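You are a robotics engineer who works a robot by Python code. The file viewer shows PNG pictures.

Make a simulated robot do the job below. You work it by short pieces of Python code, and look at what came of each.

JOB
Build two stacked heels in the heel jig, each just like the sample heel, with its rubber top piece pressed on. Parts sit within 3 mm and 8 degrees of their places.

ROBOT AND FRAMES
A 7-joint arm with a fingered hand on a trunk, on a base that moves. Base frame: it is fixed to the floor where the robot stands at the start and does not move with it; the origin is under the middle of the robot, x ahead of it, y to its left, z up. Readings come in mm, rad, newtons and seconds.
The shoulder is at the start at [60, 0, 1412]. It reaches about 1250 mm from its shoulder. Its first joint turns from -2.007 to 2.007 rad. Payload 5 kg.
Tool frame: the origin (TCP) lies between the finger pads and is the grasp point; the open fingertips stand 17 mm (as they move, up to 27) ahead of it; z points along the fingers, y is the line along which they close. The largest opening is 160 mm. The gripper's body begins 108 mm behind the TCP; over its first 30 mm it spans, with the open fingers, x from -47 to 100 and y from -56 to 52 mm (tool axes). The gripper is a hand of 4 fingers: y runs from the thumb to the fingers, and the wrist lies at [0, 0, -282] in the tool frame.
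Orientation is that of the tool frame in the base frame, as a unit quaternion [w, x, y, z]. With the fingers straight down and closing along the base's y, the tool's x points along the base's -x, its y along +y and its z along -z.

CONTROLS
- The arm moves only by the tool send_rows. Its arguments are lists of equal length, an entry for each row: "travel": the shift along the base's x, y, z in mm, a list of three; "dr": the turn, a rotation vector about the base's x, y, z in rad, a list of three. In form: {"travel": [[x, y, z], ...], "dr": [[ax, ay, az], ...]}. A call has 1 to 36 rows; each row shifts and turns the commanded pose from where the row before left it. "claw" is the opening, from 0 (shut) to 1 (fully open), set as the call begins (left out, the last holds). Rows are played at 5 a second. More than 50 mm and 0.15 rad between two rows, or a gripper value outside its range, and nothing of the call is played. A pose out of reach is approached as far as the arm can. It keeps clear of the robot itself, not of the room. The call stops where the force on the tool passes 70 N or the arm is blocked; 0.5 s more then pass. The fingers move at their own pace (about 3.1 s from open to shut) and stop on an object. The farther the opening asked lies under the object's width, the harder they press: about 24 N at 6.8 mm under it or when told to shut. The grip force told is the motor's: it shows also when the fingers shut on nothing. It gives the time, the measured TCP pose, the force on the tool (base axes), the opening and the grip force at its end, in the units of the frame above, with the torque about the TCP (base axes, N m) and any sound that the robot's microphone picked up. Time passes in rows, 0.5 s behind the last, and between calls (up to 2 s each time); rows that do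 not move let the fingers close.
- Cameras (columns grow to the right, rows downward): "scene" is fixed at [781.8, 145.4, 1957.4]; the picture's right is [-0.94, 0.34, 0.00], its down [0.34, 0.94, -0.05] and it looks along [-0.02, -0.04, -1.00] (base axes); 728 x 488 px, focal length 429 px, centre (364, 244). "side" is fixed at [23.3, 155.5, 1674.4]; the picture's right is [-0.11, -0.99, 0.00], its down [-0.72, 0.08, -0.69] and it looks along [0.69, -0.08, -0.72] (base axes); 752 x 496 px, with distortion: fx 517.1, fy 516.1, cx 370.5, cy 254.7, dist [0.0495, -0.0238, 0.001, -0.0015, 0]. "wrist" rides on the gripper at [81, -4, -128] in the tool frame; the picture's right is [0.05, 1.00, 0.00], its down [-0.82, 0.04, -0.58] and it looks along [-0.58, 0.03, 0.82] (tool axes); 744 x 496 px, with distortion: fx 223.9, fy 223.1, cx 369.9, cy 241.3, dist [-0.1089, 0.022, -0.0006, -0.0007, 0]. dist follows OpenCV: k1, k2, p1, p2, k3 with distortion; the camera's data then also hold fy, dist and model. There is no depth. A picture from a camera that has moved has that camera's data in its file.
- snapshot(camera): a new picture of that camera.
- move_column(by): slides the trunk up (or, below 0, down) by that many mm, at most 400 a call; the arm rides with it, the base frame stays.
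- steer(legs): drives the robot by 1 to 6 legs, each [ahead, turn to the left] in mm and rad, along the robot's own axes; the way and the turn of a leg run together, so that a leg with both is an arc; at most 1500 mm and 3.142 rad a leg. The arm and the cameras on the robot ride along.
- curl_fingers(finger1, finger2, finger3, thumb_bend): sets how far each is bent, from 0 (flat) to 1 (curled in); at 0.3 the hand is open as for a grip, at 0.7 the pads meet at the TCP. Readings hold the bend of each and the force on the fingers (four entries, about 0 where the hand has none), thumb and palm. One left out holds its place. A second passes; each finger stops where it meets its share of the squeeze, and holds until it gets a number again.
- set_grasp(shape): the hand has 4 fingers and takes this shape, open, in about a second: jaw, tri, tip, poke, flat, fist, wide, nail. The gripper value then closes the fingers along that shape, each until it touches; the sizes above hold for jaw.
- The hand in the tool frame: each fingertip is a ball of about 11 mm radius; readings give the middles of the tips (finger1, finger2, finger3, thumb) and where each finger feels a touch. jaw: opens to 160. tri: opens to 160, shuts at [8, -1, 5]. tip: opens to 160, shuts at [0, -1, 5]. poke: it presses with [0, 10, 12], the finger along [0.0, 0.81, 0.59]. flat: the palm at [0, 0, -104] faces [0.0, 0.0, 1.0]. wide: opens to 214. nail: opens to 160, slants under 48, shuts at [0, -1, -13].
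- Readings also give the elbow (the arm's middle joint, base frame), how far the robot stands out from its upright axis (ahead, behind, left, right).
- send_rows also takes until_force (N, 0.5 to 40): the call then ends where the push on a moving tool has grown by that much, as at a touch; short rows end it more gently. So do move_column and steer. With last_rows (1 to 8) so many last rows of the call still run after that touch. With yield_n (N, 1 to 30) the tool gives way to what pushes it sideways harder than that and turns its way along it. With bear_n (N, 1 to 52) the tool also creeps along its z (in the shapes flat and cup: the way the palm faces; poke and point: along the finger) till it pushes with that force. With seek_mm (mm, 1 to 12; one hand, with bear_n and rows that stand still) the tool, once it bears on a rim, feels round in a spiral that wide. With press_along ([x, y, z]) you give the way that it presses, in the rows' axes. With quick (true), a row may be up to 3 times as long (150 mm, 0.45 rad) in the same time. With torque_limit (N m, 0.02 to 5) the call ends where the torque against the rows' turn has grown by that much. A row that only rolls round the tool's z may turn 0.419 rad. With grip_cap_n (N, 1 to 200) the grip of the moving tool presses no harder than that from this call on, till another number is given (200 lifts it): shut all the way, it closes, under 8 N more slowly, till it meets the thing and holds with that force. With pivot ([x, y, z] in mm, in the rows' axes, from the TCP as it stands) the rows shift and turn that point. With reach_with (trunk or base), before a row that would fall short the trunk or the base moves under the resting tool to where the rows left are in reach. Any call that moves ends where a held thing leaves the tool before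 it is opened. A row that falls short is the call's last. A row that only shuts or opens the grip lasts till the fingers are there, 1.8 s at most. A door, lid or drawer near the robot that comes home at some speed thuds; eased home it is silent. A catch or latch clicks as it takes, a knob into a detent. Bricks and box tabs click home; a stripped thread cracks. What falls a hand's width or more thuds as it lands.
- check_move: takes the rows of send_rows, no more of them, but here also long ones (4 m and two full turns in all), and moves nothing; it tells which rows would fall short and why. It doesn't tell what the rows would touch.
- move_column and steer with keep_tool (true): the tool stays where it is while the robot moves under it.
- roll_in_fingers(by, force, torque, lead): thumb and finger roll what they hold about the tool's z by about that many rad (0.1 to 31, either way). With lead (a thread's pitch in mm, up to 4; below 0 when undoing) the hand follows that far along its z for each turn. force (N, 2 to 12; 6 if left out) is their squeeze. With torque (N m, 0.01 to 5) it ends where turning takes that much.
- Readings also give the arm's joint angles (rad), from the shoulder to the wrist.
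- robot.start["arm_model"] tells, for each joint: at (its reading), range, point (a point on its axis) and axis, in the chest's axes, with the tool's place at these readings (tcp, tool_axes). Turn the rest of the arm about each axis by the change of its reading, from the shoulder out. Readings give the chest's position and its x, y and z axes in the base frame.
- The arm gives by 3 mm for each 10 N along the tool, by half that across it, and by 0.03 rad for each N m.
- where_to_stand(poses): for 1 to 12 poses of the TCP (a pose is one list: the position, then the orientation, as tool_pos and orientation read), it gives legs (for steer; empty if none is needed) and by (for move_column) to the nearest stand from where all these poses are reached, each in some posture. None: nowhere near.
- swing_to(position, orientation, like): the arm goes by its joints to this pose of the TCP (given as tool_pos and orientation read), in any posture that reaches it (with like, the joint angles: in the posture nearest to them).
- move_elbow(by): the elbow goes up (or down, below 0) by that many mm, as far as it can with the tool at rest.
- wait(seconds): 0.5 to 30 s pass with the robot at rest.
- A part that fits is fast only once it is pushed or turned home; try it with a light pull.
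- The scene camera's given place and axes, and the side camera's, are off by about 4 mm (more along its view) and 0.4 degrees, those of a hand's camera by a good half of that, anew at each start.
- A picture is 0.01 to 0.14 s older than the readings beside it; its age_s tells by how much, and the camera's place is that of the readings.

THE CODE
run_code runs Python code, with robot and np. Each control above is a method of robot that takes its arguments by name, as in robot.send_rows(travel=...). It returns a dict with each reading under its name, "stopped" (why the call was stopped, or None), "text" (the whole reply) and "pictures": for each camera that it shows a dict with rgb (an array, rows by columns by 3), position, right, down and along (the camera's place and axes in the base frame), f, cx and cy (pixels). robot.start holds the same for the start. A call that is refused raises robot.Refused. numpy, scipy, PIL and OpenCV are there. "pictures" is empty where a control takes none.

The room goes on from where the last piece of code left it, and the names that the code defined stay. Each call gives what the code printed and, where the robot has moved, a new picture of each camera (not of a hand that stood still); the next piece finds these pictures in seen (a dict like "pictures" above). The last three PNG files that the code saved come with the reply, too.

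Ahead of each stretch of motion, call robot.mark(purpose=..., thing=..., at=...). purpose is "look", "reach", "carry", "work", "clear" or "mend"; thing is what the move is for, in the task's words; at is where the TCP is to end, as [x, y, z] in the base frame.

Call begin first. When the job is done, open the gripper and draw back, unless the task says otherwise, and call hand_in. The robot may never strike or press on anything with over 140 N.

Request:
begin()

```text
The code runs in /workdir/runs/start0.
t: 0.0
tool_pos: [472.8, -365.7, 1009.1]
orientation: [-0.001, 0.0, 1.0, 0.0]
force: [0.7, -0.6, 1.0]
torque: [0.01, 0.01, 0.02]
finger_gap: 160.0
grip_force: 0.1
shape: jaw
bend: [0.3, 0.3, 0.3, 0.3]
finger forces: [0.1, 0.0, 0.0, 0.0, 0.0, 0.0]
fingertips: [[30.4, 90.2, 7.4], [0.4, 90.6, 7.1], [-30.3, 90.1, 6.7], [-0.2, -91.3, 4.2]]
joint angles: [0.768, 0.812, 0.052, 2.07, -0.147, 0.264, -2.162]
elbow: [340.4, -272.5, 1723.8]
trunk travel left (down, up): [-767.0, 223.0]
robot x, y, heading: [1.8, 0.0, -0.002]
stands out: [540.0, 310.0, 350.0, 474.0]
chest position: [0.5, 0.3, 1412.5]
chest axes: [[1.0, 0.0, -0.0001], [0.0, 1.0, 0.0001], [0.0001, -0.0001, 1.0]]
at 0 s; pictures: scene, wrist, side
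```

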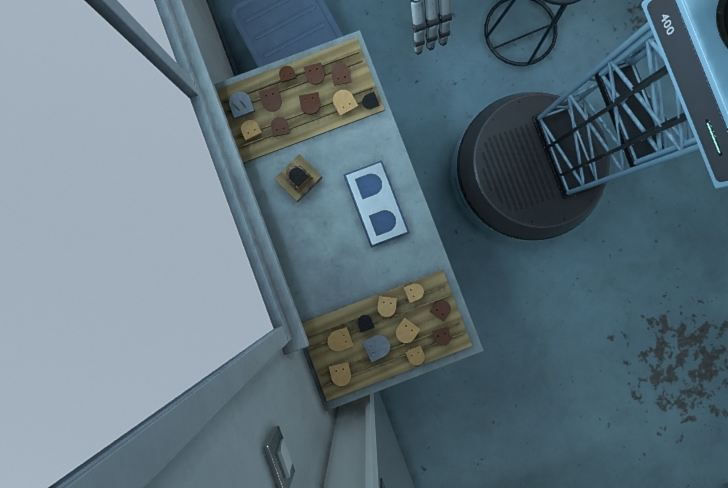

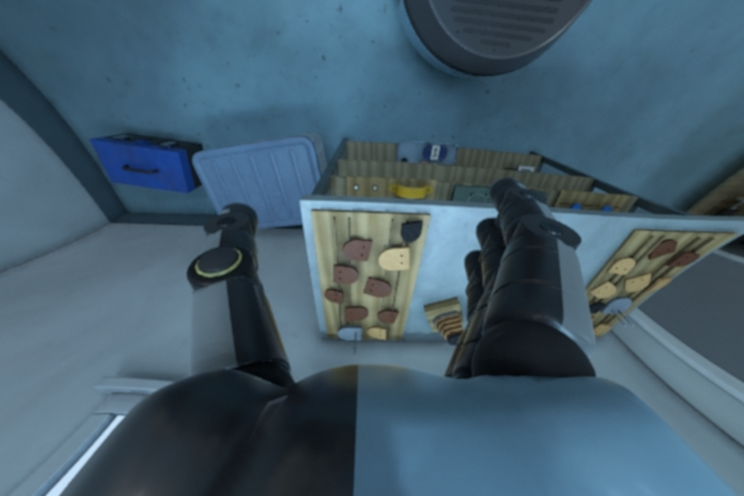

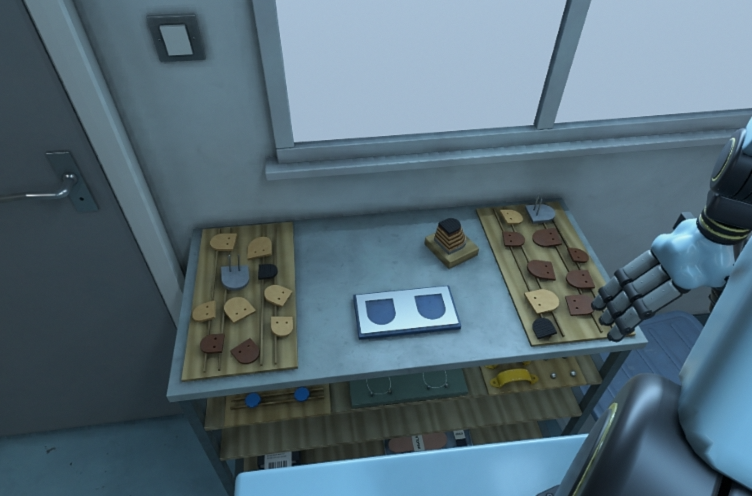

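```python
from PIL import Image
import cv2, json
S=robot.start
print(S.keys())
for k,v in S['pictures'].items():
    print(k,{a:(b if a!='rgb' else b.shape) for a,b in v.items()})
print(S['arm_model'])
def crop(img,box,s,name):
    im=Image.fromarray(img).crop(box)
    im=im.resize((int(im.width*s),int(im.height*s)),Image.BICUBIC)
    im.save(name)
P0=S['pictures']
crop(P0['scene']['rgb'],(205,20,405,220),6,'a.png')
crop(P0['scene']['rgb'],(290,240,490,420),6,'b.png')
crop(P0['side']['rgb'],(400,180,640,360),6,'c.png')
```

```text
dict_keys(['stopped', 'text', 't', 'tool_pos', 'orientation', 'force', 'torque', 'finger_gap', 'grip_force', 'shape', 'bend', 'finger forces', 'fingertips', 'joint angles', 'elbow', 'trunk travel left (down, up)', 'robot x, y, heading', 'stands out', 'chest position', 'chest axes', 'pictures', 'arm_model'])
scene {'position': array([ 781.8,  145.4, 1957.4]), 'right': array([-0.941 ,  0.3385,  0.    ]), 'down': array([ 0.3382,  0.9399, -0.0467]), 'along': array([-0.0158, -0.0439, -0.9989]), 'f': 428.8, 'cx': 364.0, 'cy': 244.0, 'age_s': 0.092, 'rgb': (488, 728, 3)}
wrist {'position': array([ 392.5, -370.1, 1138.8]), 'right': array([-5.180e-02,  9.987e-01,  4.000e-04]), 'down': array([0.8158, 0.0421, 0.5768]), 'along': array([ 0.5761,  0.0302, -0.8169]), 'f': 223.9, 'cx': 369.9, 'cy': 241.3, 'fy': 223.1, 'dist': array([-0.1089,  0.022 , -0.0006, -0.0007,  0.    ]), 'model': 'radial', 'age_s': 0.123, 'rgb': (496, 744, 3)}
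side {'position': array([  23.3,  155.5, 1674.4]), 'right': array([-0.1094, -0.994 ,  0.    ]), 'down': array([-0.7199,  0.0792, -0.6895]), 'along': array([ 0.6854, -0.0754, -0.7242]), 'f': 517.1, 'cx': 370.5, 'cy': 254.7, 'fy': 516.1, 'dist': array([ 0.0495, -0.0238,  0.001 , -0.0015,  0.    ]), 'model': 'radial', 'age_s': 0.097, 'rgb': (496, 752, 3)}
{'at': [0.76812, 0.81193, 0.05219, 2.06944, -0.14608, 0.26389, -2.16194], 'range': [[-1.95477, 1.95477], [-0.31416, 2.70526], [-2.56563, 2.56563], [0.03491, 2.56563], [-2.86234, 2.86234], [-2.00713, 2.00713], [-3.00197, 3.00197]], 'point': [[59.9, 0.1, -99.9], [59.9, 0.2, 0.1], [138.0, -75.3, 103.1], [343.3, -270.5, 312.3], [406.0, -320.1, 181.1], [473.8, -365.7, -121.4], [473.8, -365.7, -191.4]], 'axis': [[0.0001, -0.0001, -1.0], [0.6948, 0.7192, 0.0], [0.5218, -0.5041, 0.6882], [0.668, 0.7432, 0.0379], [0.2165, -0.1454, -0.9654], [0.5573, 0.8303, -0.0001], [-0.0001, -0.0001, -1.0]], 'slides': [False, False, False, False, False, False, False], 'tcp': [473.8, -365.7, -403.1], 'tool_axes': [[-1.0, 0.0, 0.0001], [0.0, 1.0, -0.0001], [-0.0001, -0.0001, -1.0]]}
at 0 s; pictures: a.png, b.png, c.png
```

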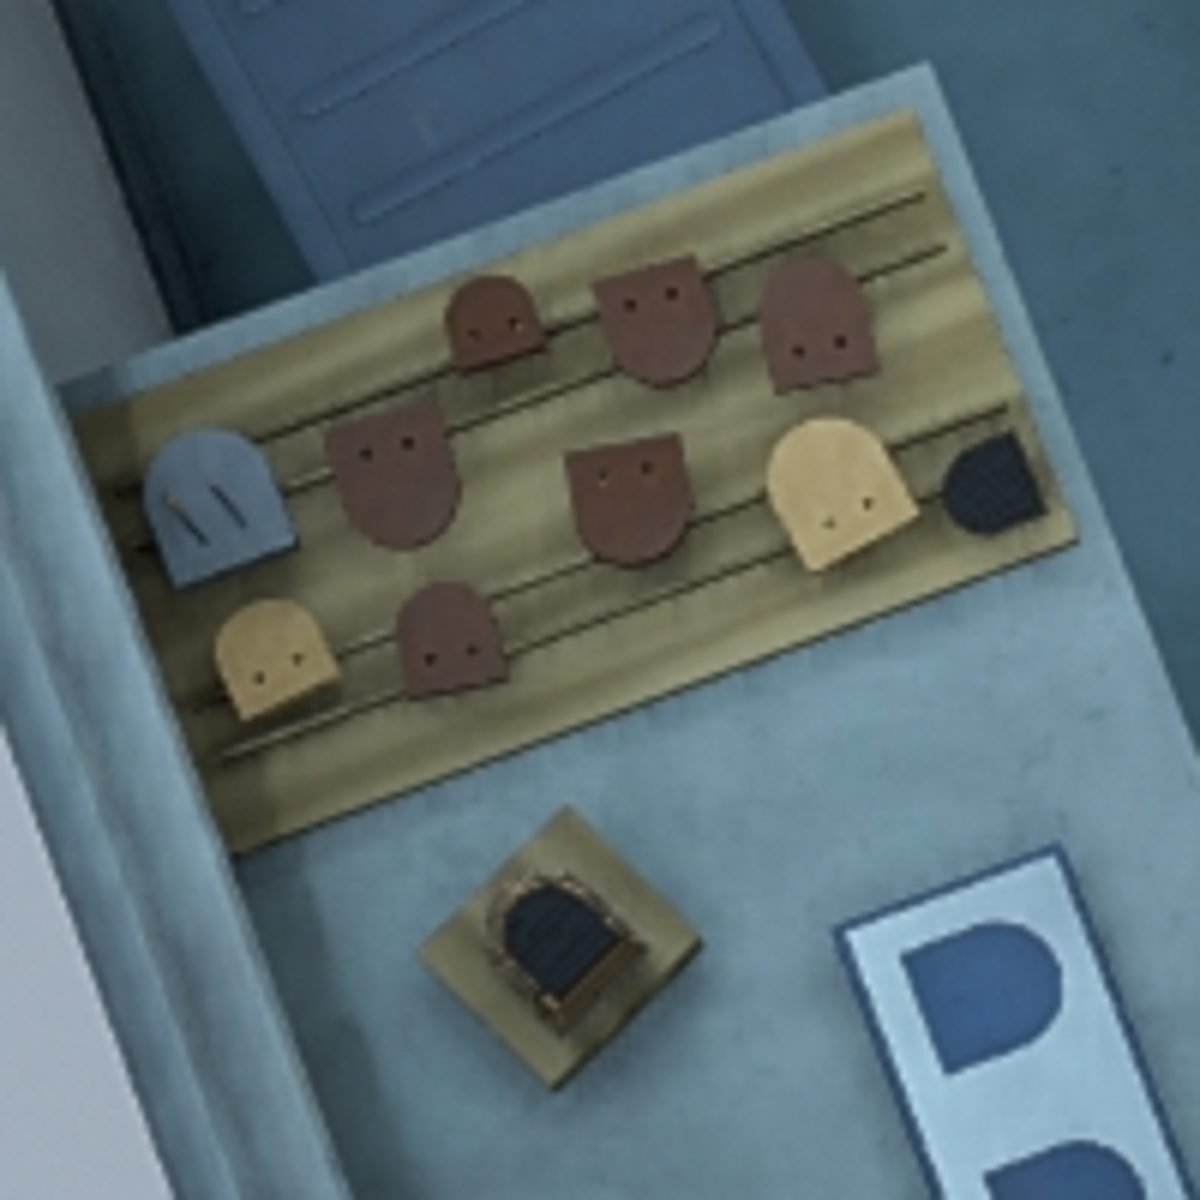

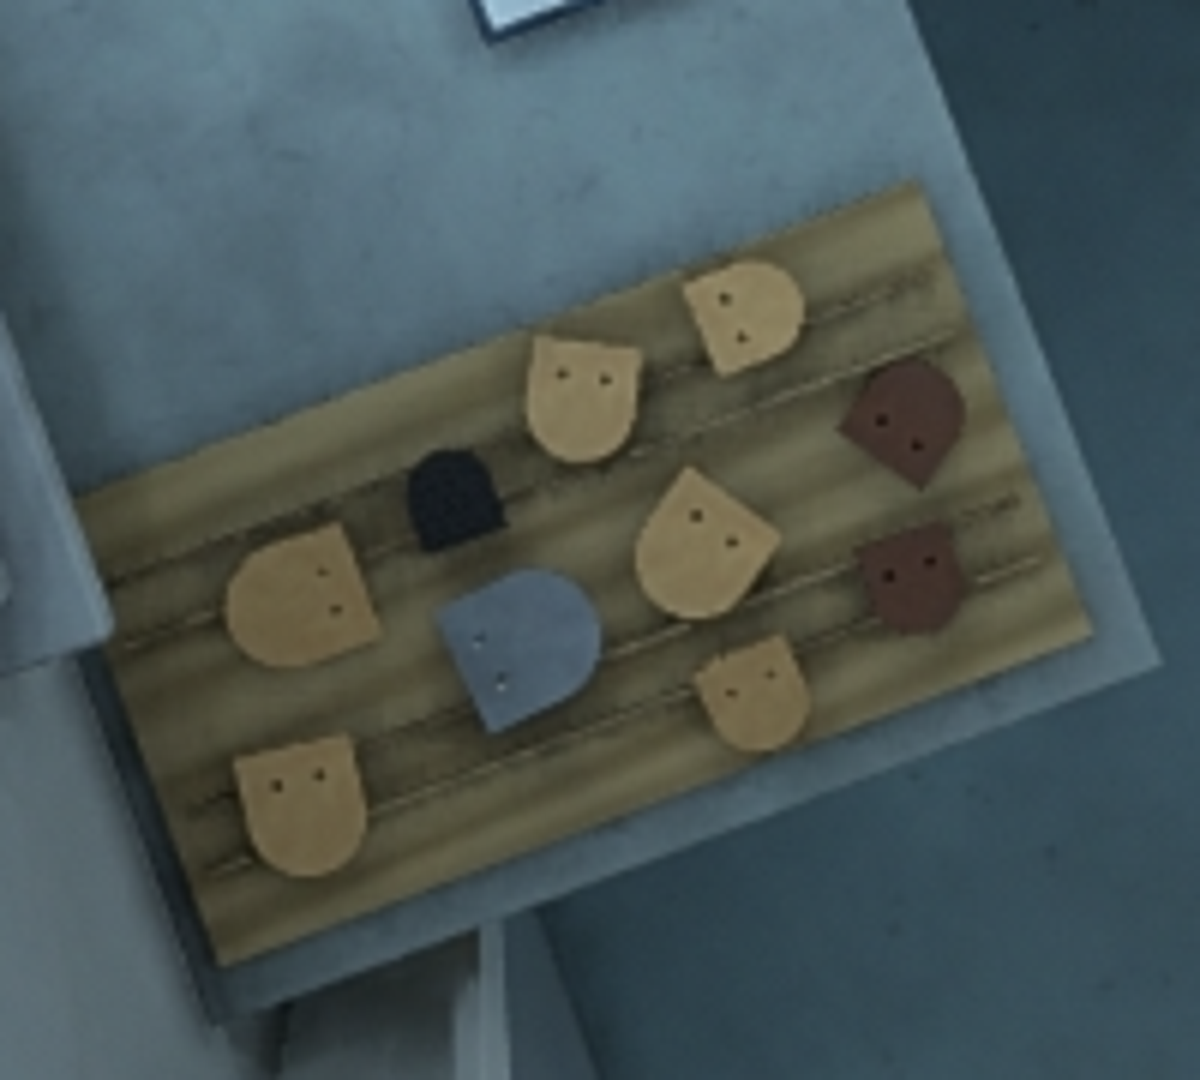

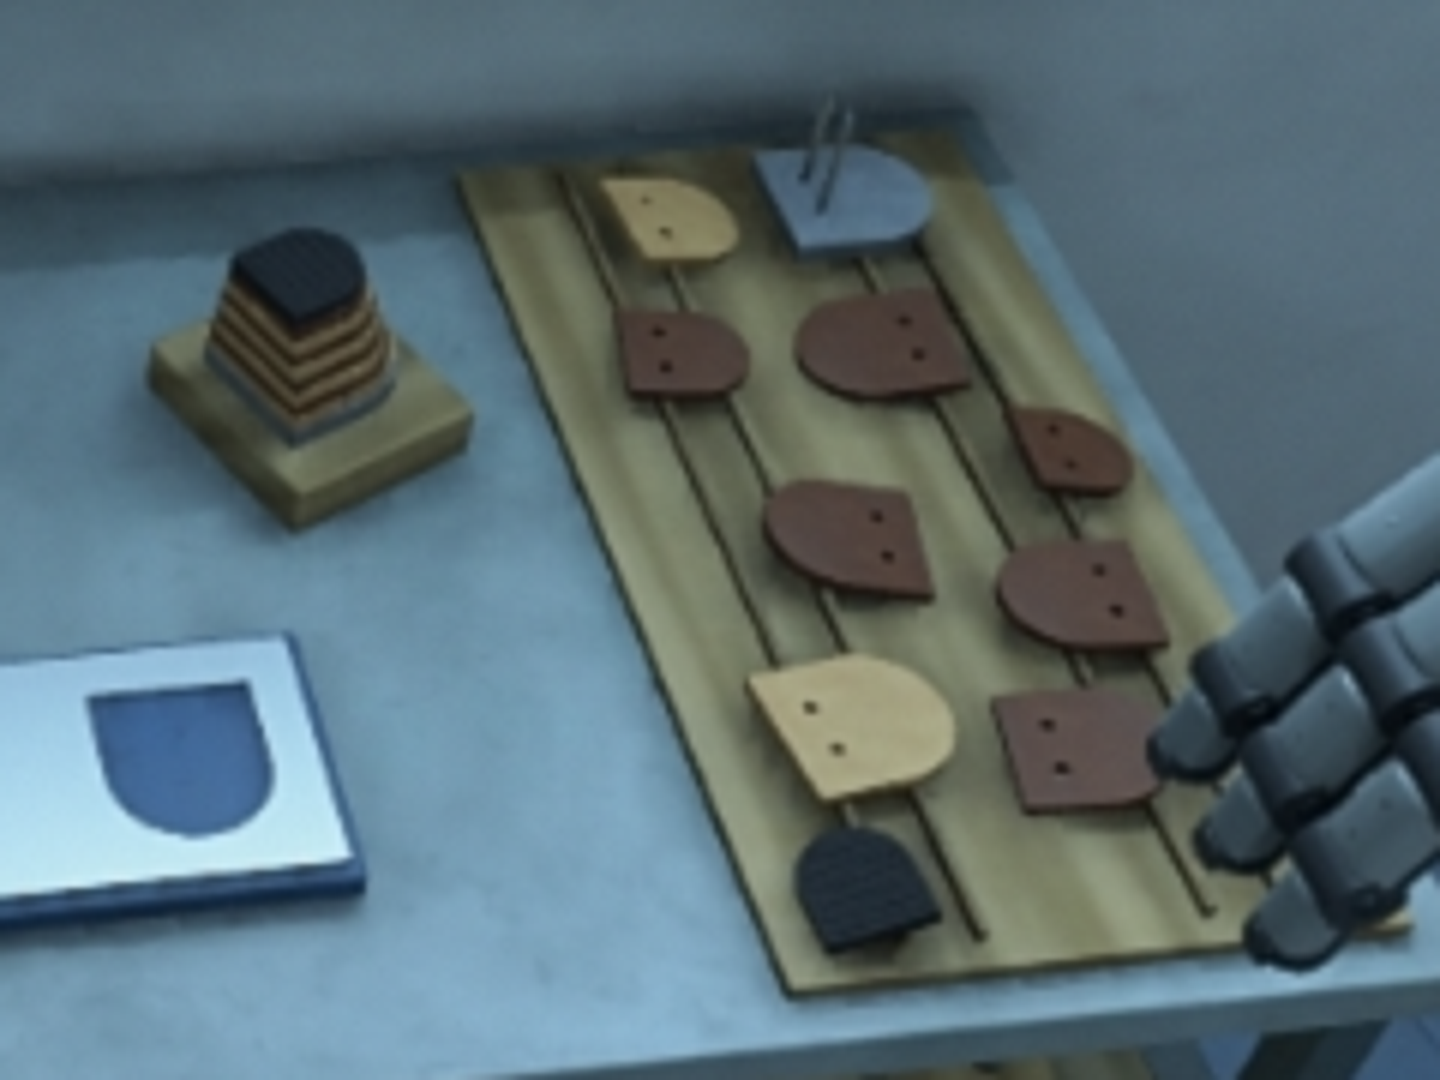

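```python
def avg(cam,n=8):
    ims=[];
    for i in range(n):
        r=robot.snapshot(camera=cam); p=r['pictures'][cam]; ims.append(p['rgb'].astype(np.float32))
    q=dict(p); q['rgb']=np.clip(np.mean(ims,0),0,255).round().astype(np.uint8); q['flt']=np.mean(ims,0)
    return q
import time
t0=time.time()
SC0=avg('scene',12); SD0=avg('side',12); WR0=avg('wrist',6)
print(time.time()-t0)
def crop(img,box,s,name,gain=1.0):
    im=Image.fromarray(np.clip(img.astype(float)*gain,0,255).astype(np.uint8)).crop(box)
    im=im.resize((int(im.width*s),int(im.height*s)),Image.LANCZOS)
    im.save(name)
crop(SD0['rgb'],(420,210,484,272),16,'a.png',1.5)
crop(SD0['rgb'],(170,210,320,390),7,'b.png',1.4)
crop(WR0['rgb'],(290,190,490,360),6,'c.png',1.2)
```

```text
17.313446044921875
at 0 s; pictures: a.png, b.png, c.png
```

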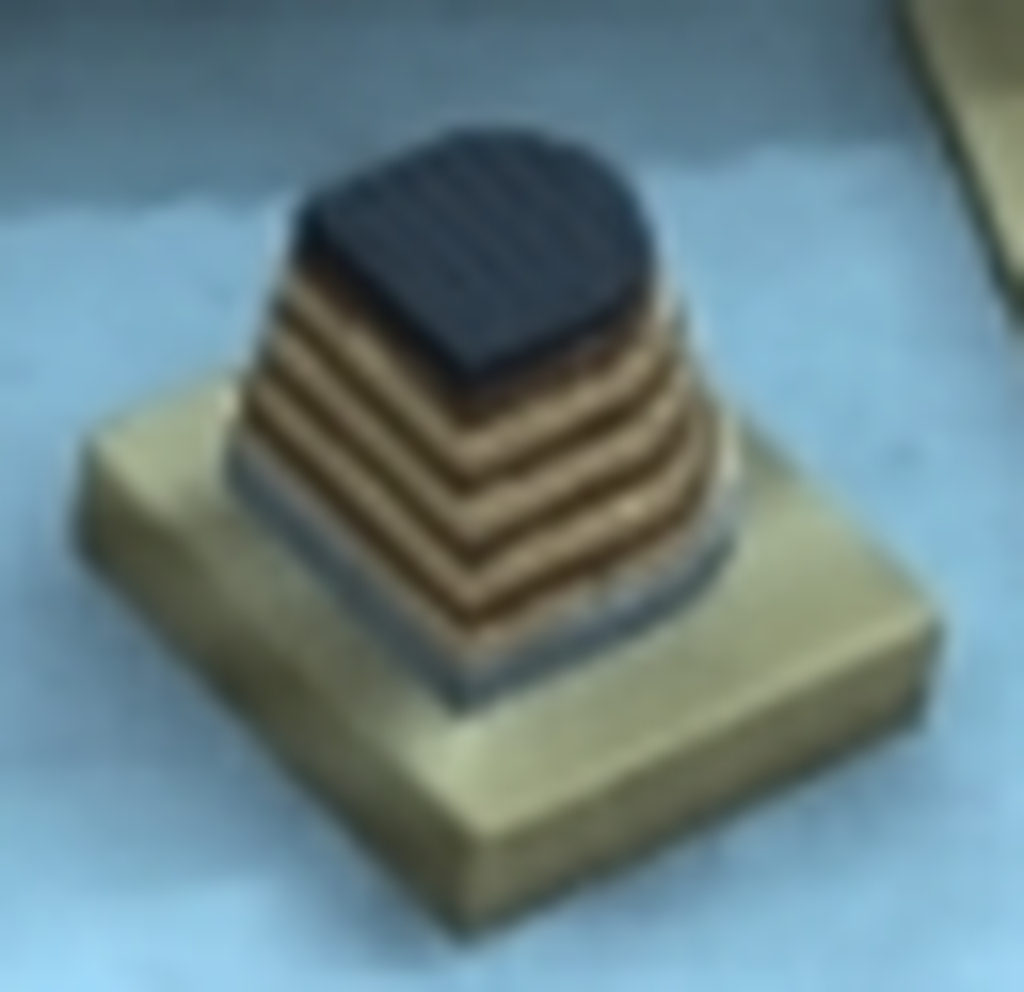

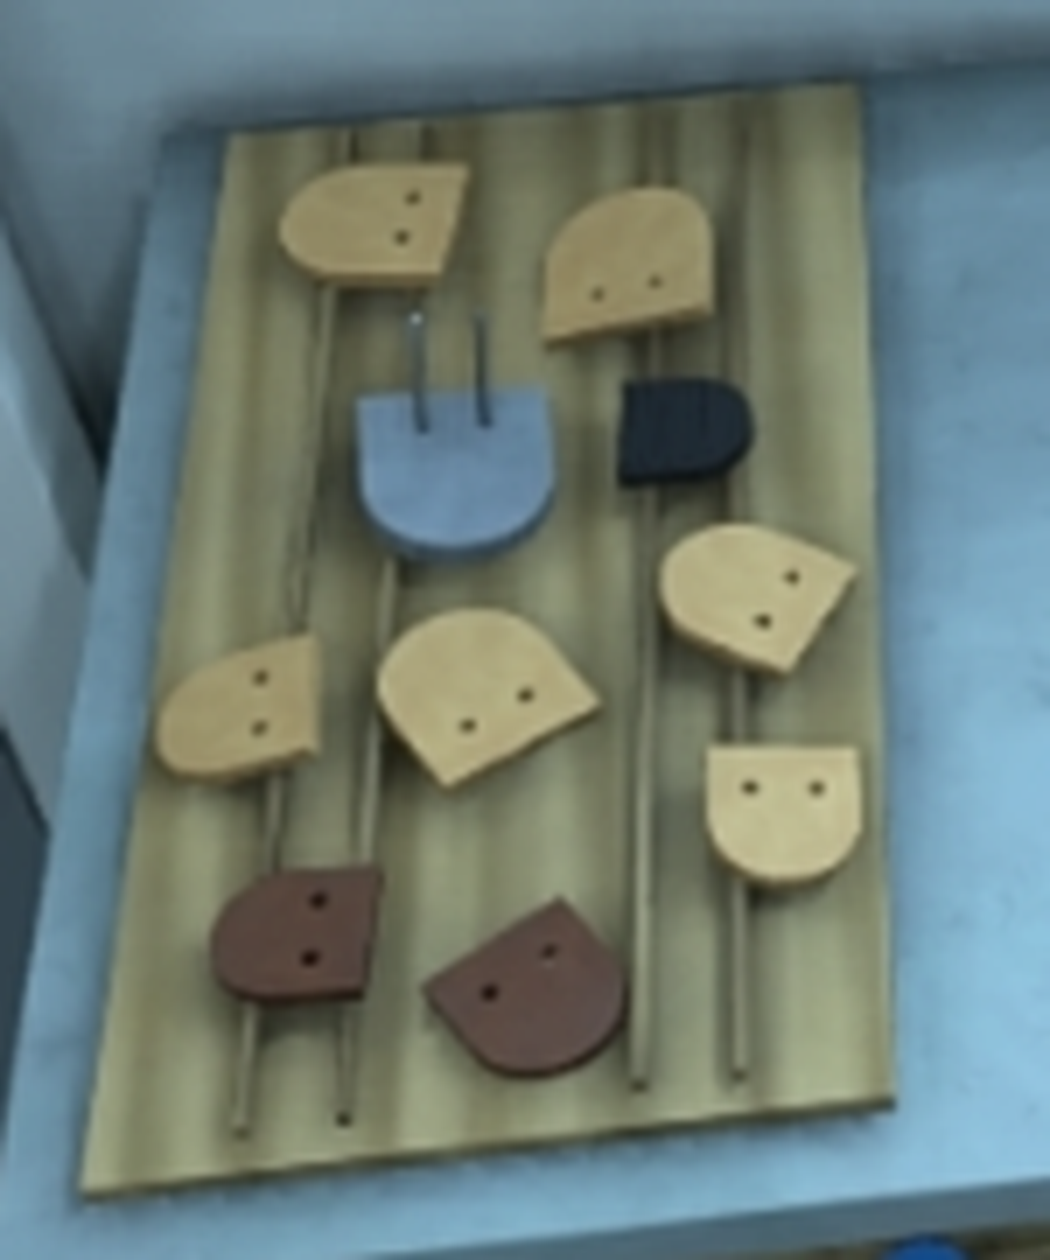

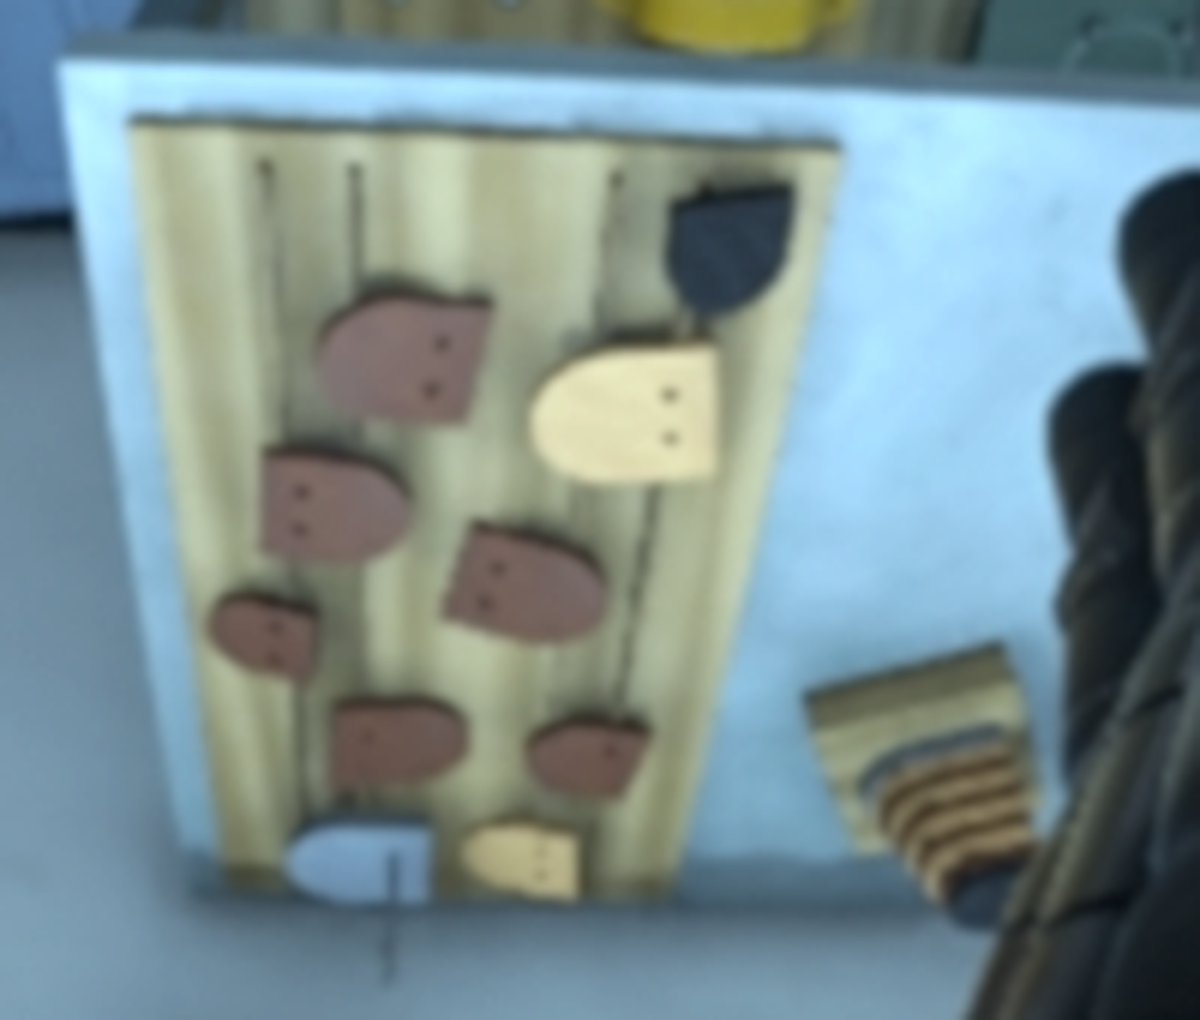

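```python
from scipy.spatial.transform import Rotation as Rot
from scipy.optimize import least_squares
def K_of(p):
    return np.array([[p['f'],0,p['cx']],[0,p.get('fy',p['f']),p['cy']],[0,0,1.]]), np.array(p.get('dist',np.zeros(5)),float)
def R_of(p):
    R=np.array([p['right'],p['down'],p['along']],float)
    u,s,vt=np.linalg.svd(R); return u@vt
def proj(p,X):
    X=np.atleast_2d(np.array(X,float)); K,d=K_of(p); R=R_of(p)
    c=(X-np.array(p['position']))@R.T
    x=c[:,0]/c[:,2]; y=c[:,1]/c[:,2]; r2=x*x+y*y
    f=1+d[0]*r2+d[1]*r2*r2+d[4]*r2**3
    xd=x*f+2*d[2]*x*y+d[3]*(r2+2*x*x); yd=y*f+d[2]*(r2+2*y*y)+2*d[3]*x*y
    return np.stack([K[0,0]*xd+K[0,2],K[1,1]*yd+K[1,2]],1)
def ray(p,uv):
    uv=np.atleast_2d(np.array(uv,float)); K,d=K_of(p); R=R_of(p)
    n=cv2.undistortPointsIter(uv.reshape(-1,1,2),K,d,None,None,(3,100,1e-9)).reshape(-1,2)
    v=np.c_[n,np.ones(len(n))]@R
    return v/np.linalg.norm(v,axis=1,keepdims=True)
def onz(p,uv,z):
    v=ray(p,uv); o=np.array(p['position']); t=(z-o[2])/v[:,2]
    return o+v*t[:,None]
def tri(obs):
    A=np.zeros((3,3));b=np.zeros(3)
    for p,uv in obs:
        v=ray(p,uv)[0]; M=np.eye(3)-np.outer(v,v); A+=M; b+=M@np.array(p['position'])
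    X=np.linalg.solve(A,b)
    return X,[ (proj(p,X)[0]-uv).round(1) for p,uv in obs]
np.set_printoptions(precision=2,suppress=True,linewidth=160)
def c2(box0,s,uv): return np.array(box0)+np.array(uv)/s-0.5
# table front right corner, board corners
print('table FR',tri([(SC0,c2((205,20),6,(928,62))),(WR0,c2((290,190),6,(60,60)))]))
print('board R inner front',tri([(SC0,c2((205,20),6,(1078,538))),(SD0,c2((400,180),6,(790,990))),(WR0,c2((290,190),6,(840,150)))]))
print('board L inner front',tri([(SC0,c2((290,240),6,(915,182))),(SD0,c2((170,210),7,(893,1098)))]))
print('board L outer front',tri([(SC0,c2((290,240),6,(1090,632))),(SD0,c2((170,210),7,(82,1190)))]))
print('tan hole',tri([(SC0,c2((205,20),6,(867,503))),(SD0,c2((400,180),6,(837,748))),(WR0,c2((290,190),6,(670,394)))]))
print('tan hole',tri([(SC0,c2((205,20),6,(828,523))),(SD0,c2((400,180),6,(810,708))),(WR0,c2((290,190),6,(670,438)))]))
print('tanL hole',tri([(SC0,c2((290,240),6,(724,299))),(SD0,c2((170,210),7,(817,788)))]))
print('tanL hole',tri([(SC0,c2((290,240),6,(741,337))),(SD0,c2((170,210),7,(750,787)))]))
print('pocket corner',tri([(SC0,c2((205,20),6,(900,955))),(SD0,c2((400,180),6,(248,682)))]))
print('pocket corner',tri([(SC0,c2((205,20),6,(946,1075))),(SD0,c2((400,180),6,(87,697)))]))
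print('pin top',tri([(SC0,c2((205,20),6,(213,487))),(SD0,c2((400,180),6,(848,110)))]))
print('pin bot',tri([(SC0,c2((205,20),6,(243,526))),(SD0,c2((400,180),6,(822,210)))]))
print('sample top',tri([(SC0,c2((205,20),6,(622,935))),(SD0,c2((420,210),16,(475,370)))]))
print('sample block',tri([(SC0,c2((205,20),6,(700,942))),(SD0,c2((420,210),16,(480,835)))]))
def ortho(p,z,x0,x1,y0,y1,s,key='flt'):
    # picture: up = +x, left = +y
    xs=x1-(np.arange(int((x1-x0)*s))+.5)/s; ys=y1-(np.arange(int((y1-y0)*s))+.5)/s
    Xg,Yg=np.meshgrid(xs,ys,indexing='ij')
    uv=proj(p,np.c_[Xg.ravel(),Yg.ravel(),np.full(Xg.size,z)]).astype(np.float32).reshape(Xg.shape+(2,))
    src=p[key] if key in p else p['rgb'].astype(np.float32)
    return cv2.remap(src,uv[...,0],uv[...,1],cv2.INTER_CUBIC)
def save(im,name,g=1): Image.fromarray(np.clip(im*g,0,255).astype(np.uint8)).save(name)
```

```text
table FR (array([ 569.05, -488.73,  763.76]), [array([-0.2, -0.4]), array([ 0.6, -0.3])])
board R inner front (array([ 584.93, -244.14,  770.36]), [array([-1.2,  0.7]), array([2.4, 1.2]), array([2.1, 0.1])])
board L inner front (array([585.16, 236.54, 775.79]), [array([0.5, 1.2]), array([ 1.8, -0.1])])
board L outer front (array([580.71, 456.42, 777.24]), [array([0.9, 1.7]), array([ 2.8, -0.1])])
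tan hole (array([ 673.51, -287.86,  785.63]), [array([-1.1,  0.6]), array([2.4, 1.2]), array([2. , 0.4])])
tan hole (array([ 693.55, -285.11,  784.69]), [array([-1.1,  0.7]), array([2.5, 1.1]), array([1.9, 0.3])])
tanL hole (array([686.86, 256.45, 788.02]), [array([0.6, 1.4]), array([ 1.9, -0.1])])
tanL hole (array([685.84, 275.15, 792.82]), [array([0.7, 1.6]), array([ 2.2, -0.1])])
pocket corner (array([727.32, -80.87, 789.63]), [array([0.3, 1. ]), array([ 1.3, -0.2])])
pocket corner (array([726.21, -21.22, 790.26]), [array([0.3, 1.2]), array([ 1.5, -0.2])])
pin top (array([ 942.3 , -363.46,  856.75]), [array([0.1, 0.6]), array([ 0.6, -0.2])])
pin bot (array([ 943.45, -366.94,  801.18]), [array([0.2, 0.7]), array([ 0.8, -0.2])])
sample top (array([ 839.98, -115.34,  863.65]), [array([0.2, 0.9]), array([ 1. , -0.2])])
sample block (array([ 811.15, -116.7 ,  797.61]), [array([0.2, 0.7]), array([ 0.8, -0.1])])
at 0 s; pictures: none, as the robot has not moved
```

```python
a=ortho(SC0,788,550,1020,-500,500,1.6); b=ortho(SD0,788,550,1020,-500,500,1.6)
save(a,'a.png',1.4); save(b,'b.png',1.4)
```

```text
at 0 s; pictures: a.png, b.png
```

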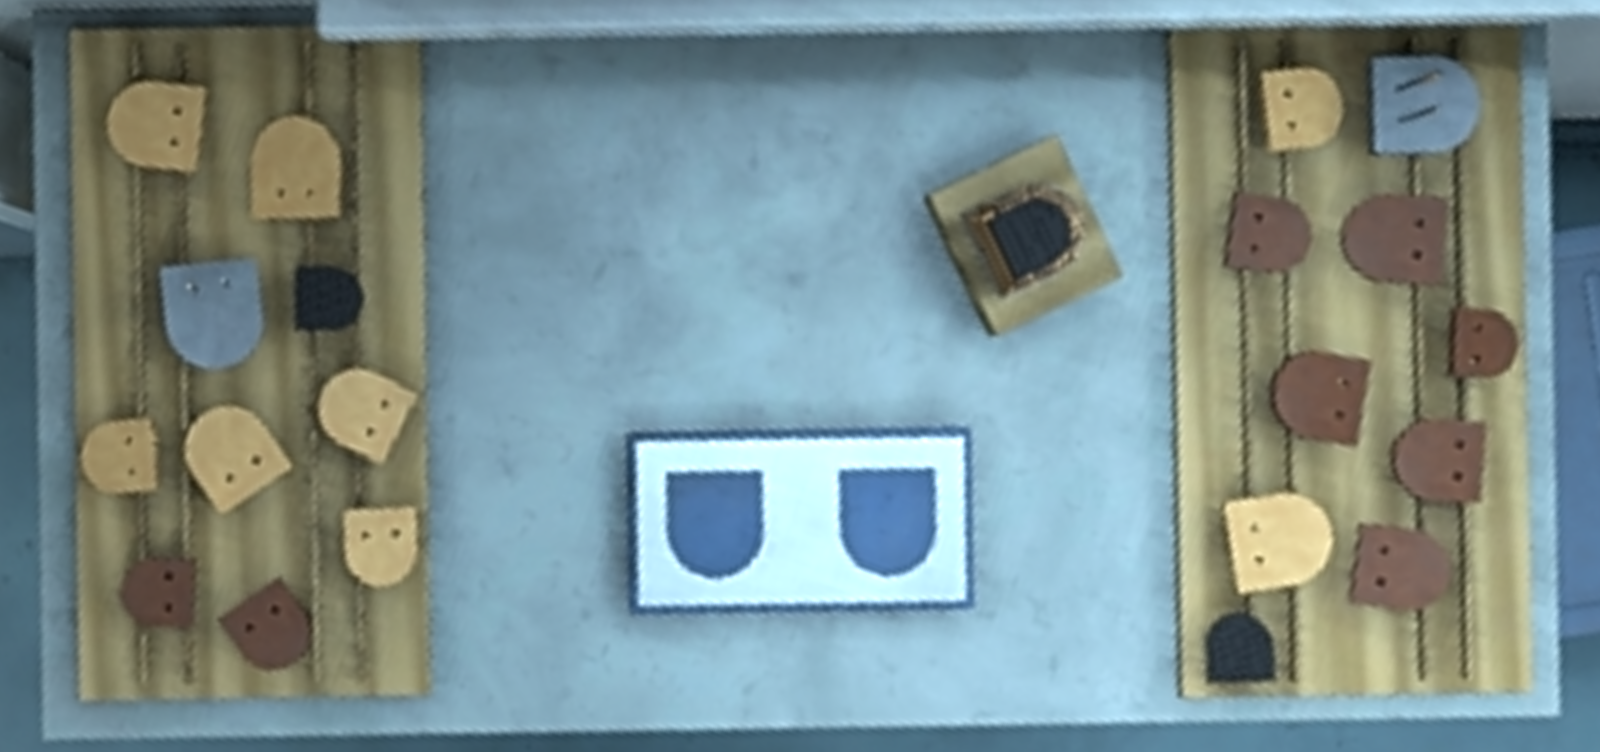

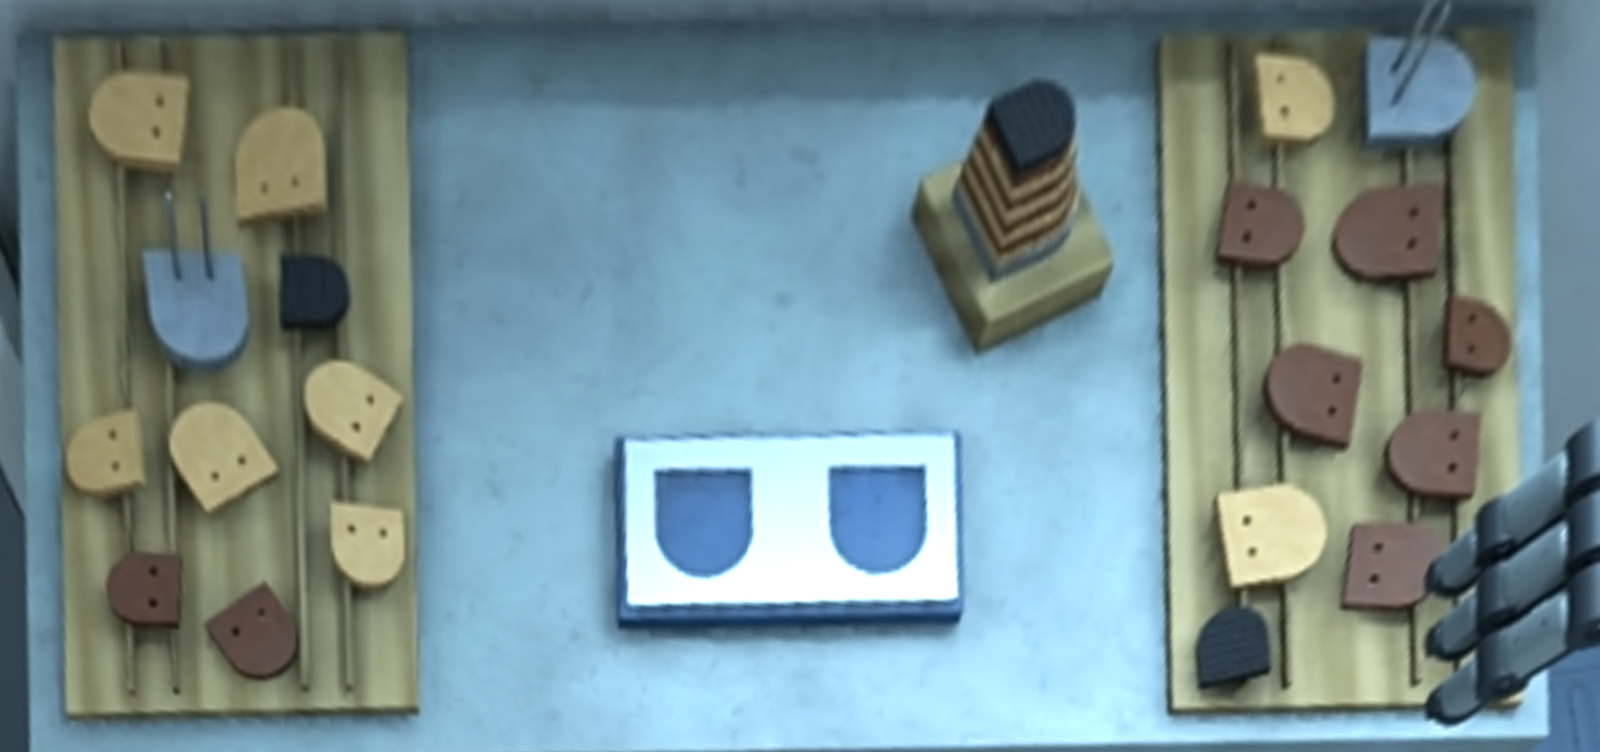

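```python
crop(SD0['rgb'],(240,120,360,240),9,'a.png',1.3)
crop(SC0['rgb'],(250,290,370,410),9,'b.png',1.3)
crop(SD0['rgb'],(480,90,752,260),5,'c.png',1.3)
```

```text
at 0 s; pictures: a.png, b.png, c.png
```

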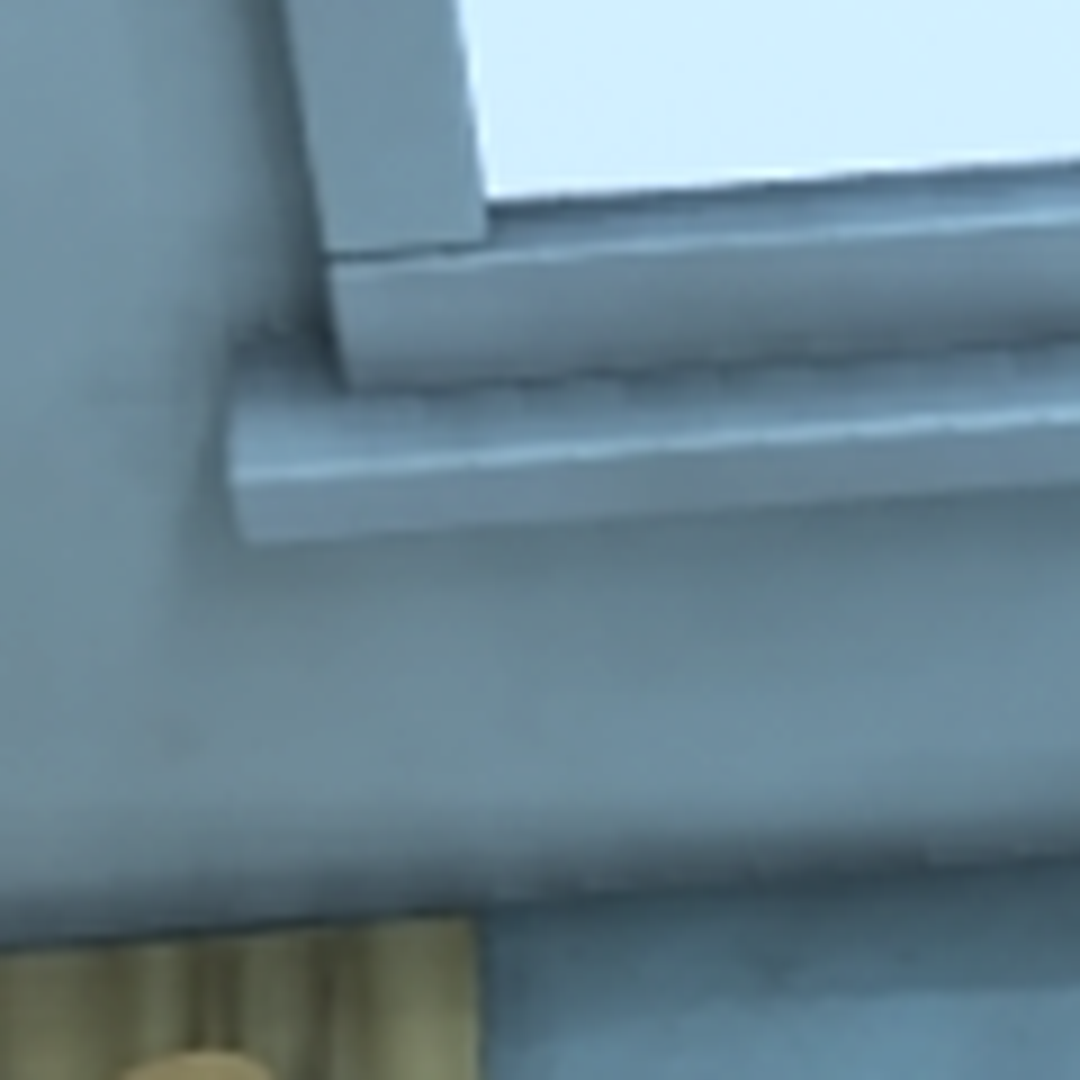

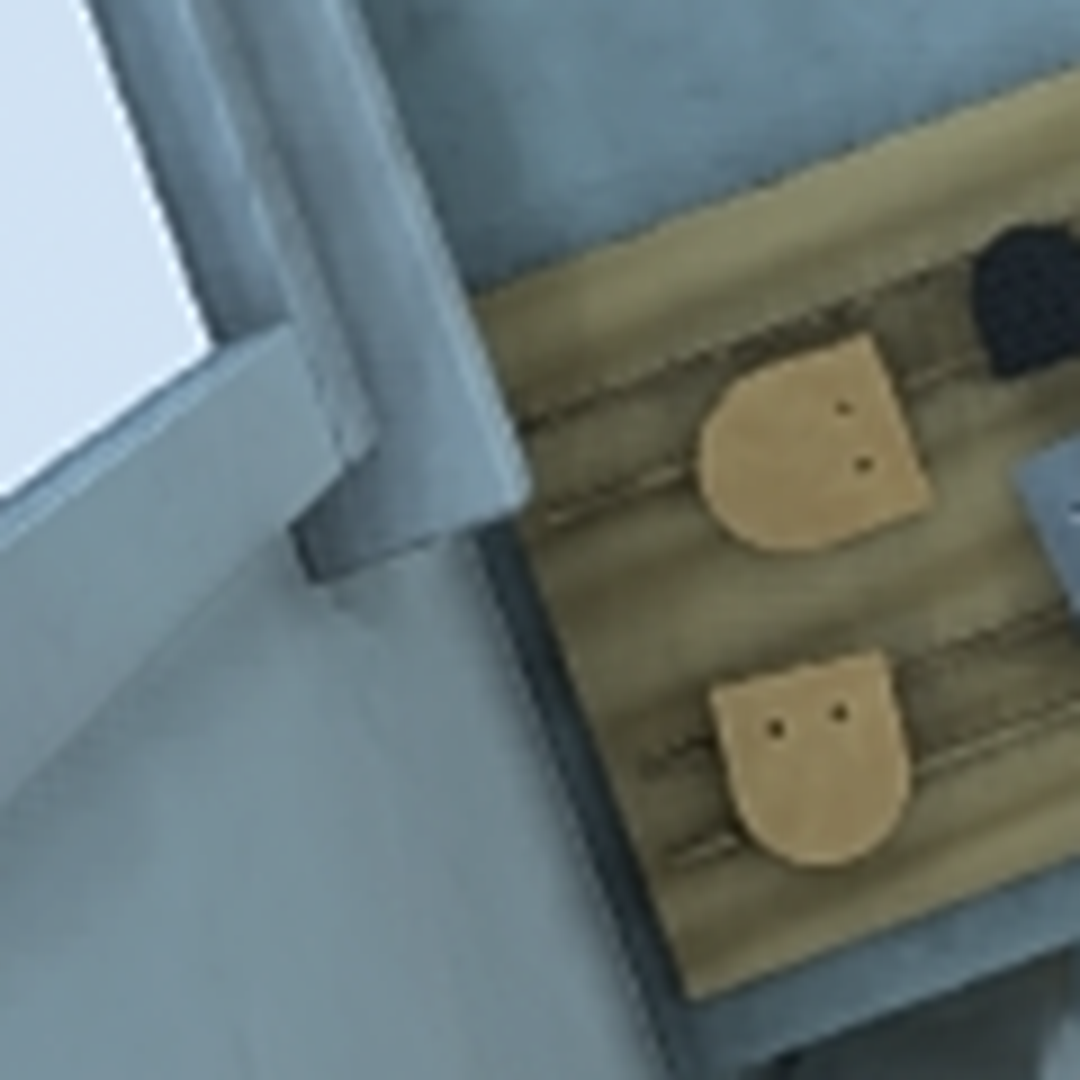

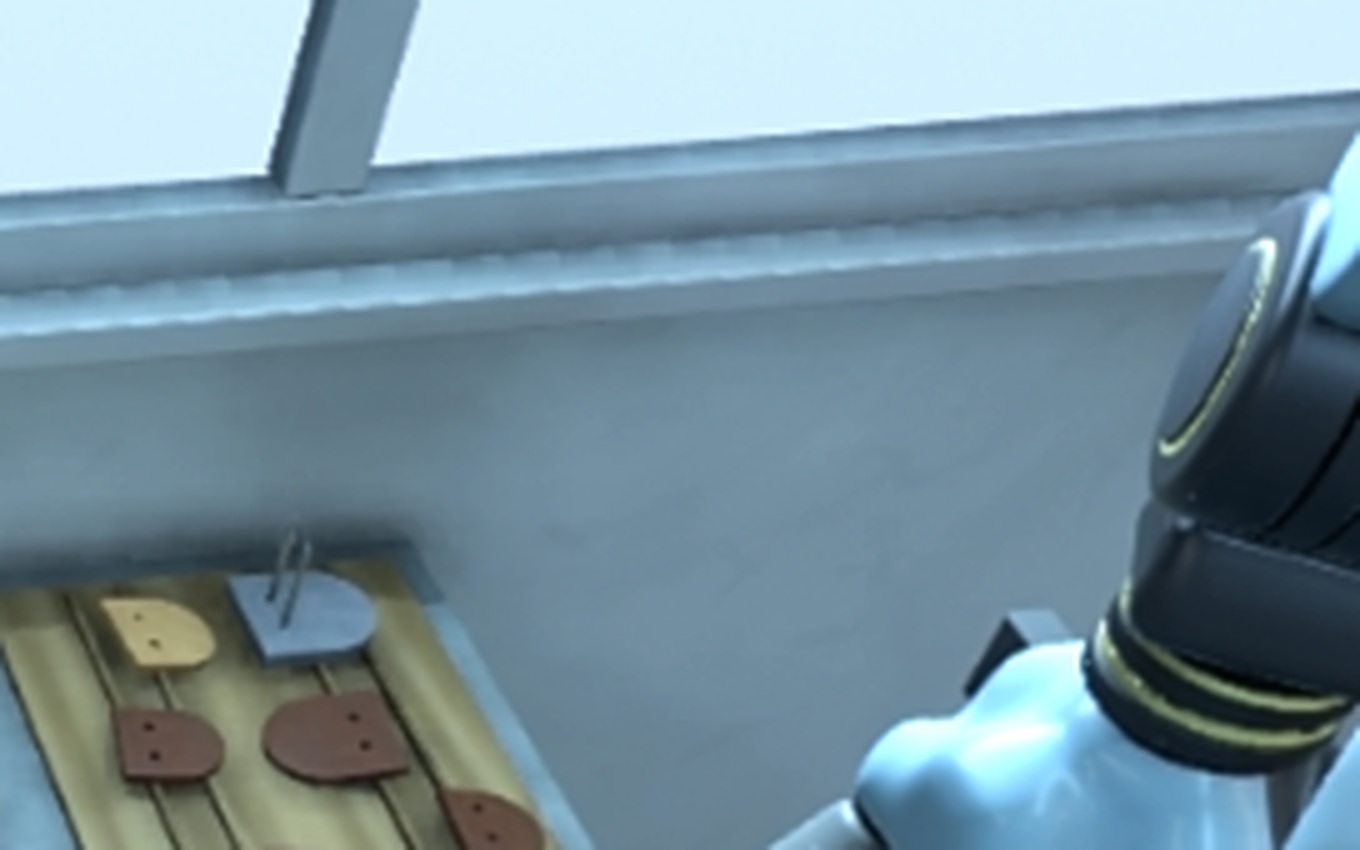

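```python
print('sill front top',tri([(SC0,c2((250,290),9,(522,502))),(SD0,c2((240,120),9,(232,478)))]))
print('sill back top',tri([(SC0,c2((250,290),9,(315,580))),(SD0,c2((240,120),9,(232,340)))]))
print('frame bottom',tri([(SC0,c2((250,290),9,(375,445))),(SD0,c2((240,120),9,(352,392)))]))
print('frame top',tri([(SC0,c2((250,290),9,(290,325))),(SD0,c2((240,120),9,(485,240)))]))
print('board back L',tri([(SC0,c2((250,290),9,(692,1000))),(SD0,c2((170,210),7,(228,133)))]))
for z in (900,920,940,960,980): print(z,onz(SD0,c2((240,120),9,(245,543)),z), onz(SD0,c2((480,90),5,(450,312)),z))
```

```text
sill front top (array([965.79, 280.89, 968.71]), [array([0.7, 2. ]), array([2.2, 0. ])])
sill back top (array([1021.36,  281.81,  970.03]), [array([0.8, 2.2]), array([2.3, 0. ])])
frame bottom (array([995.81, 253.19, 970.5 ]), [array([0.5, 1.4]), array([ 1.6, -0. ])])
frame top (array([ 996.58,  215.03, 1012.51]), [array([0.6, 1.7]), array([ 1.8, -0. ])])
board back L (array([1001.44,  462.89,  783.01]), [array([0.8, 2. ]), array([2.4, 0.1])])
900 [[1029.48  294.23  900.  ]] [[1059.15 -465.54  900.  ]]
920 [[1003.49  290.65  920.  ]] [[1032.4 -449.5  920. ]]
940 [[977.5  287.06 940.  ]] [[1005.65 -433.46  940.  ]]
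960 [[951.52 283.48 960.  ]] [[ 978.89 -417.42  960.  ]]
980 [[925.53 279.9  980.  ]] [[ 952.14 -401.38  980.  ]]
at 0 s; pictures: none, as the robot has not moved
```

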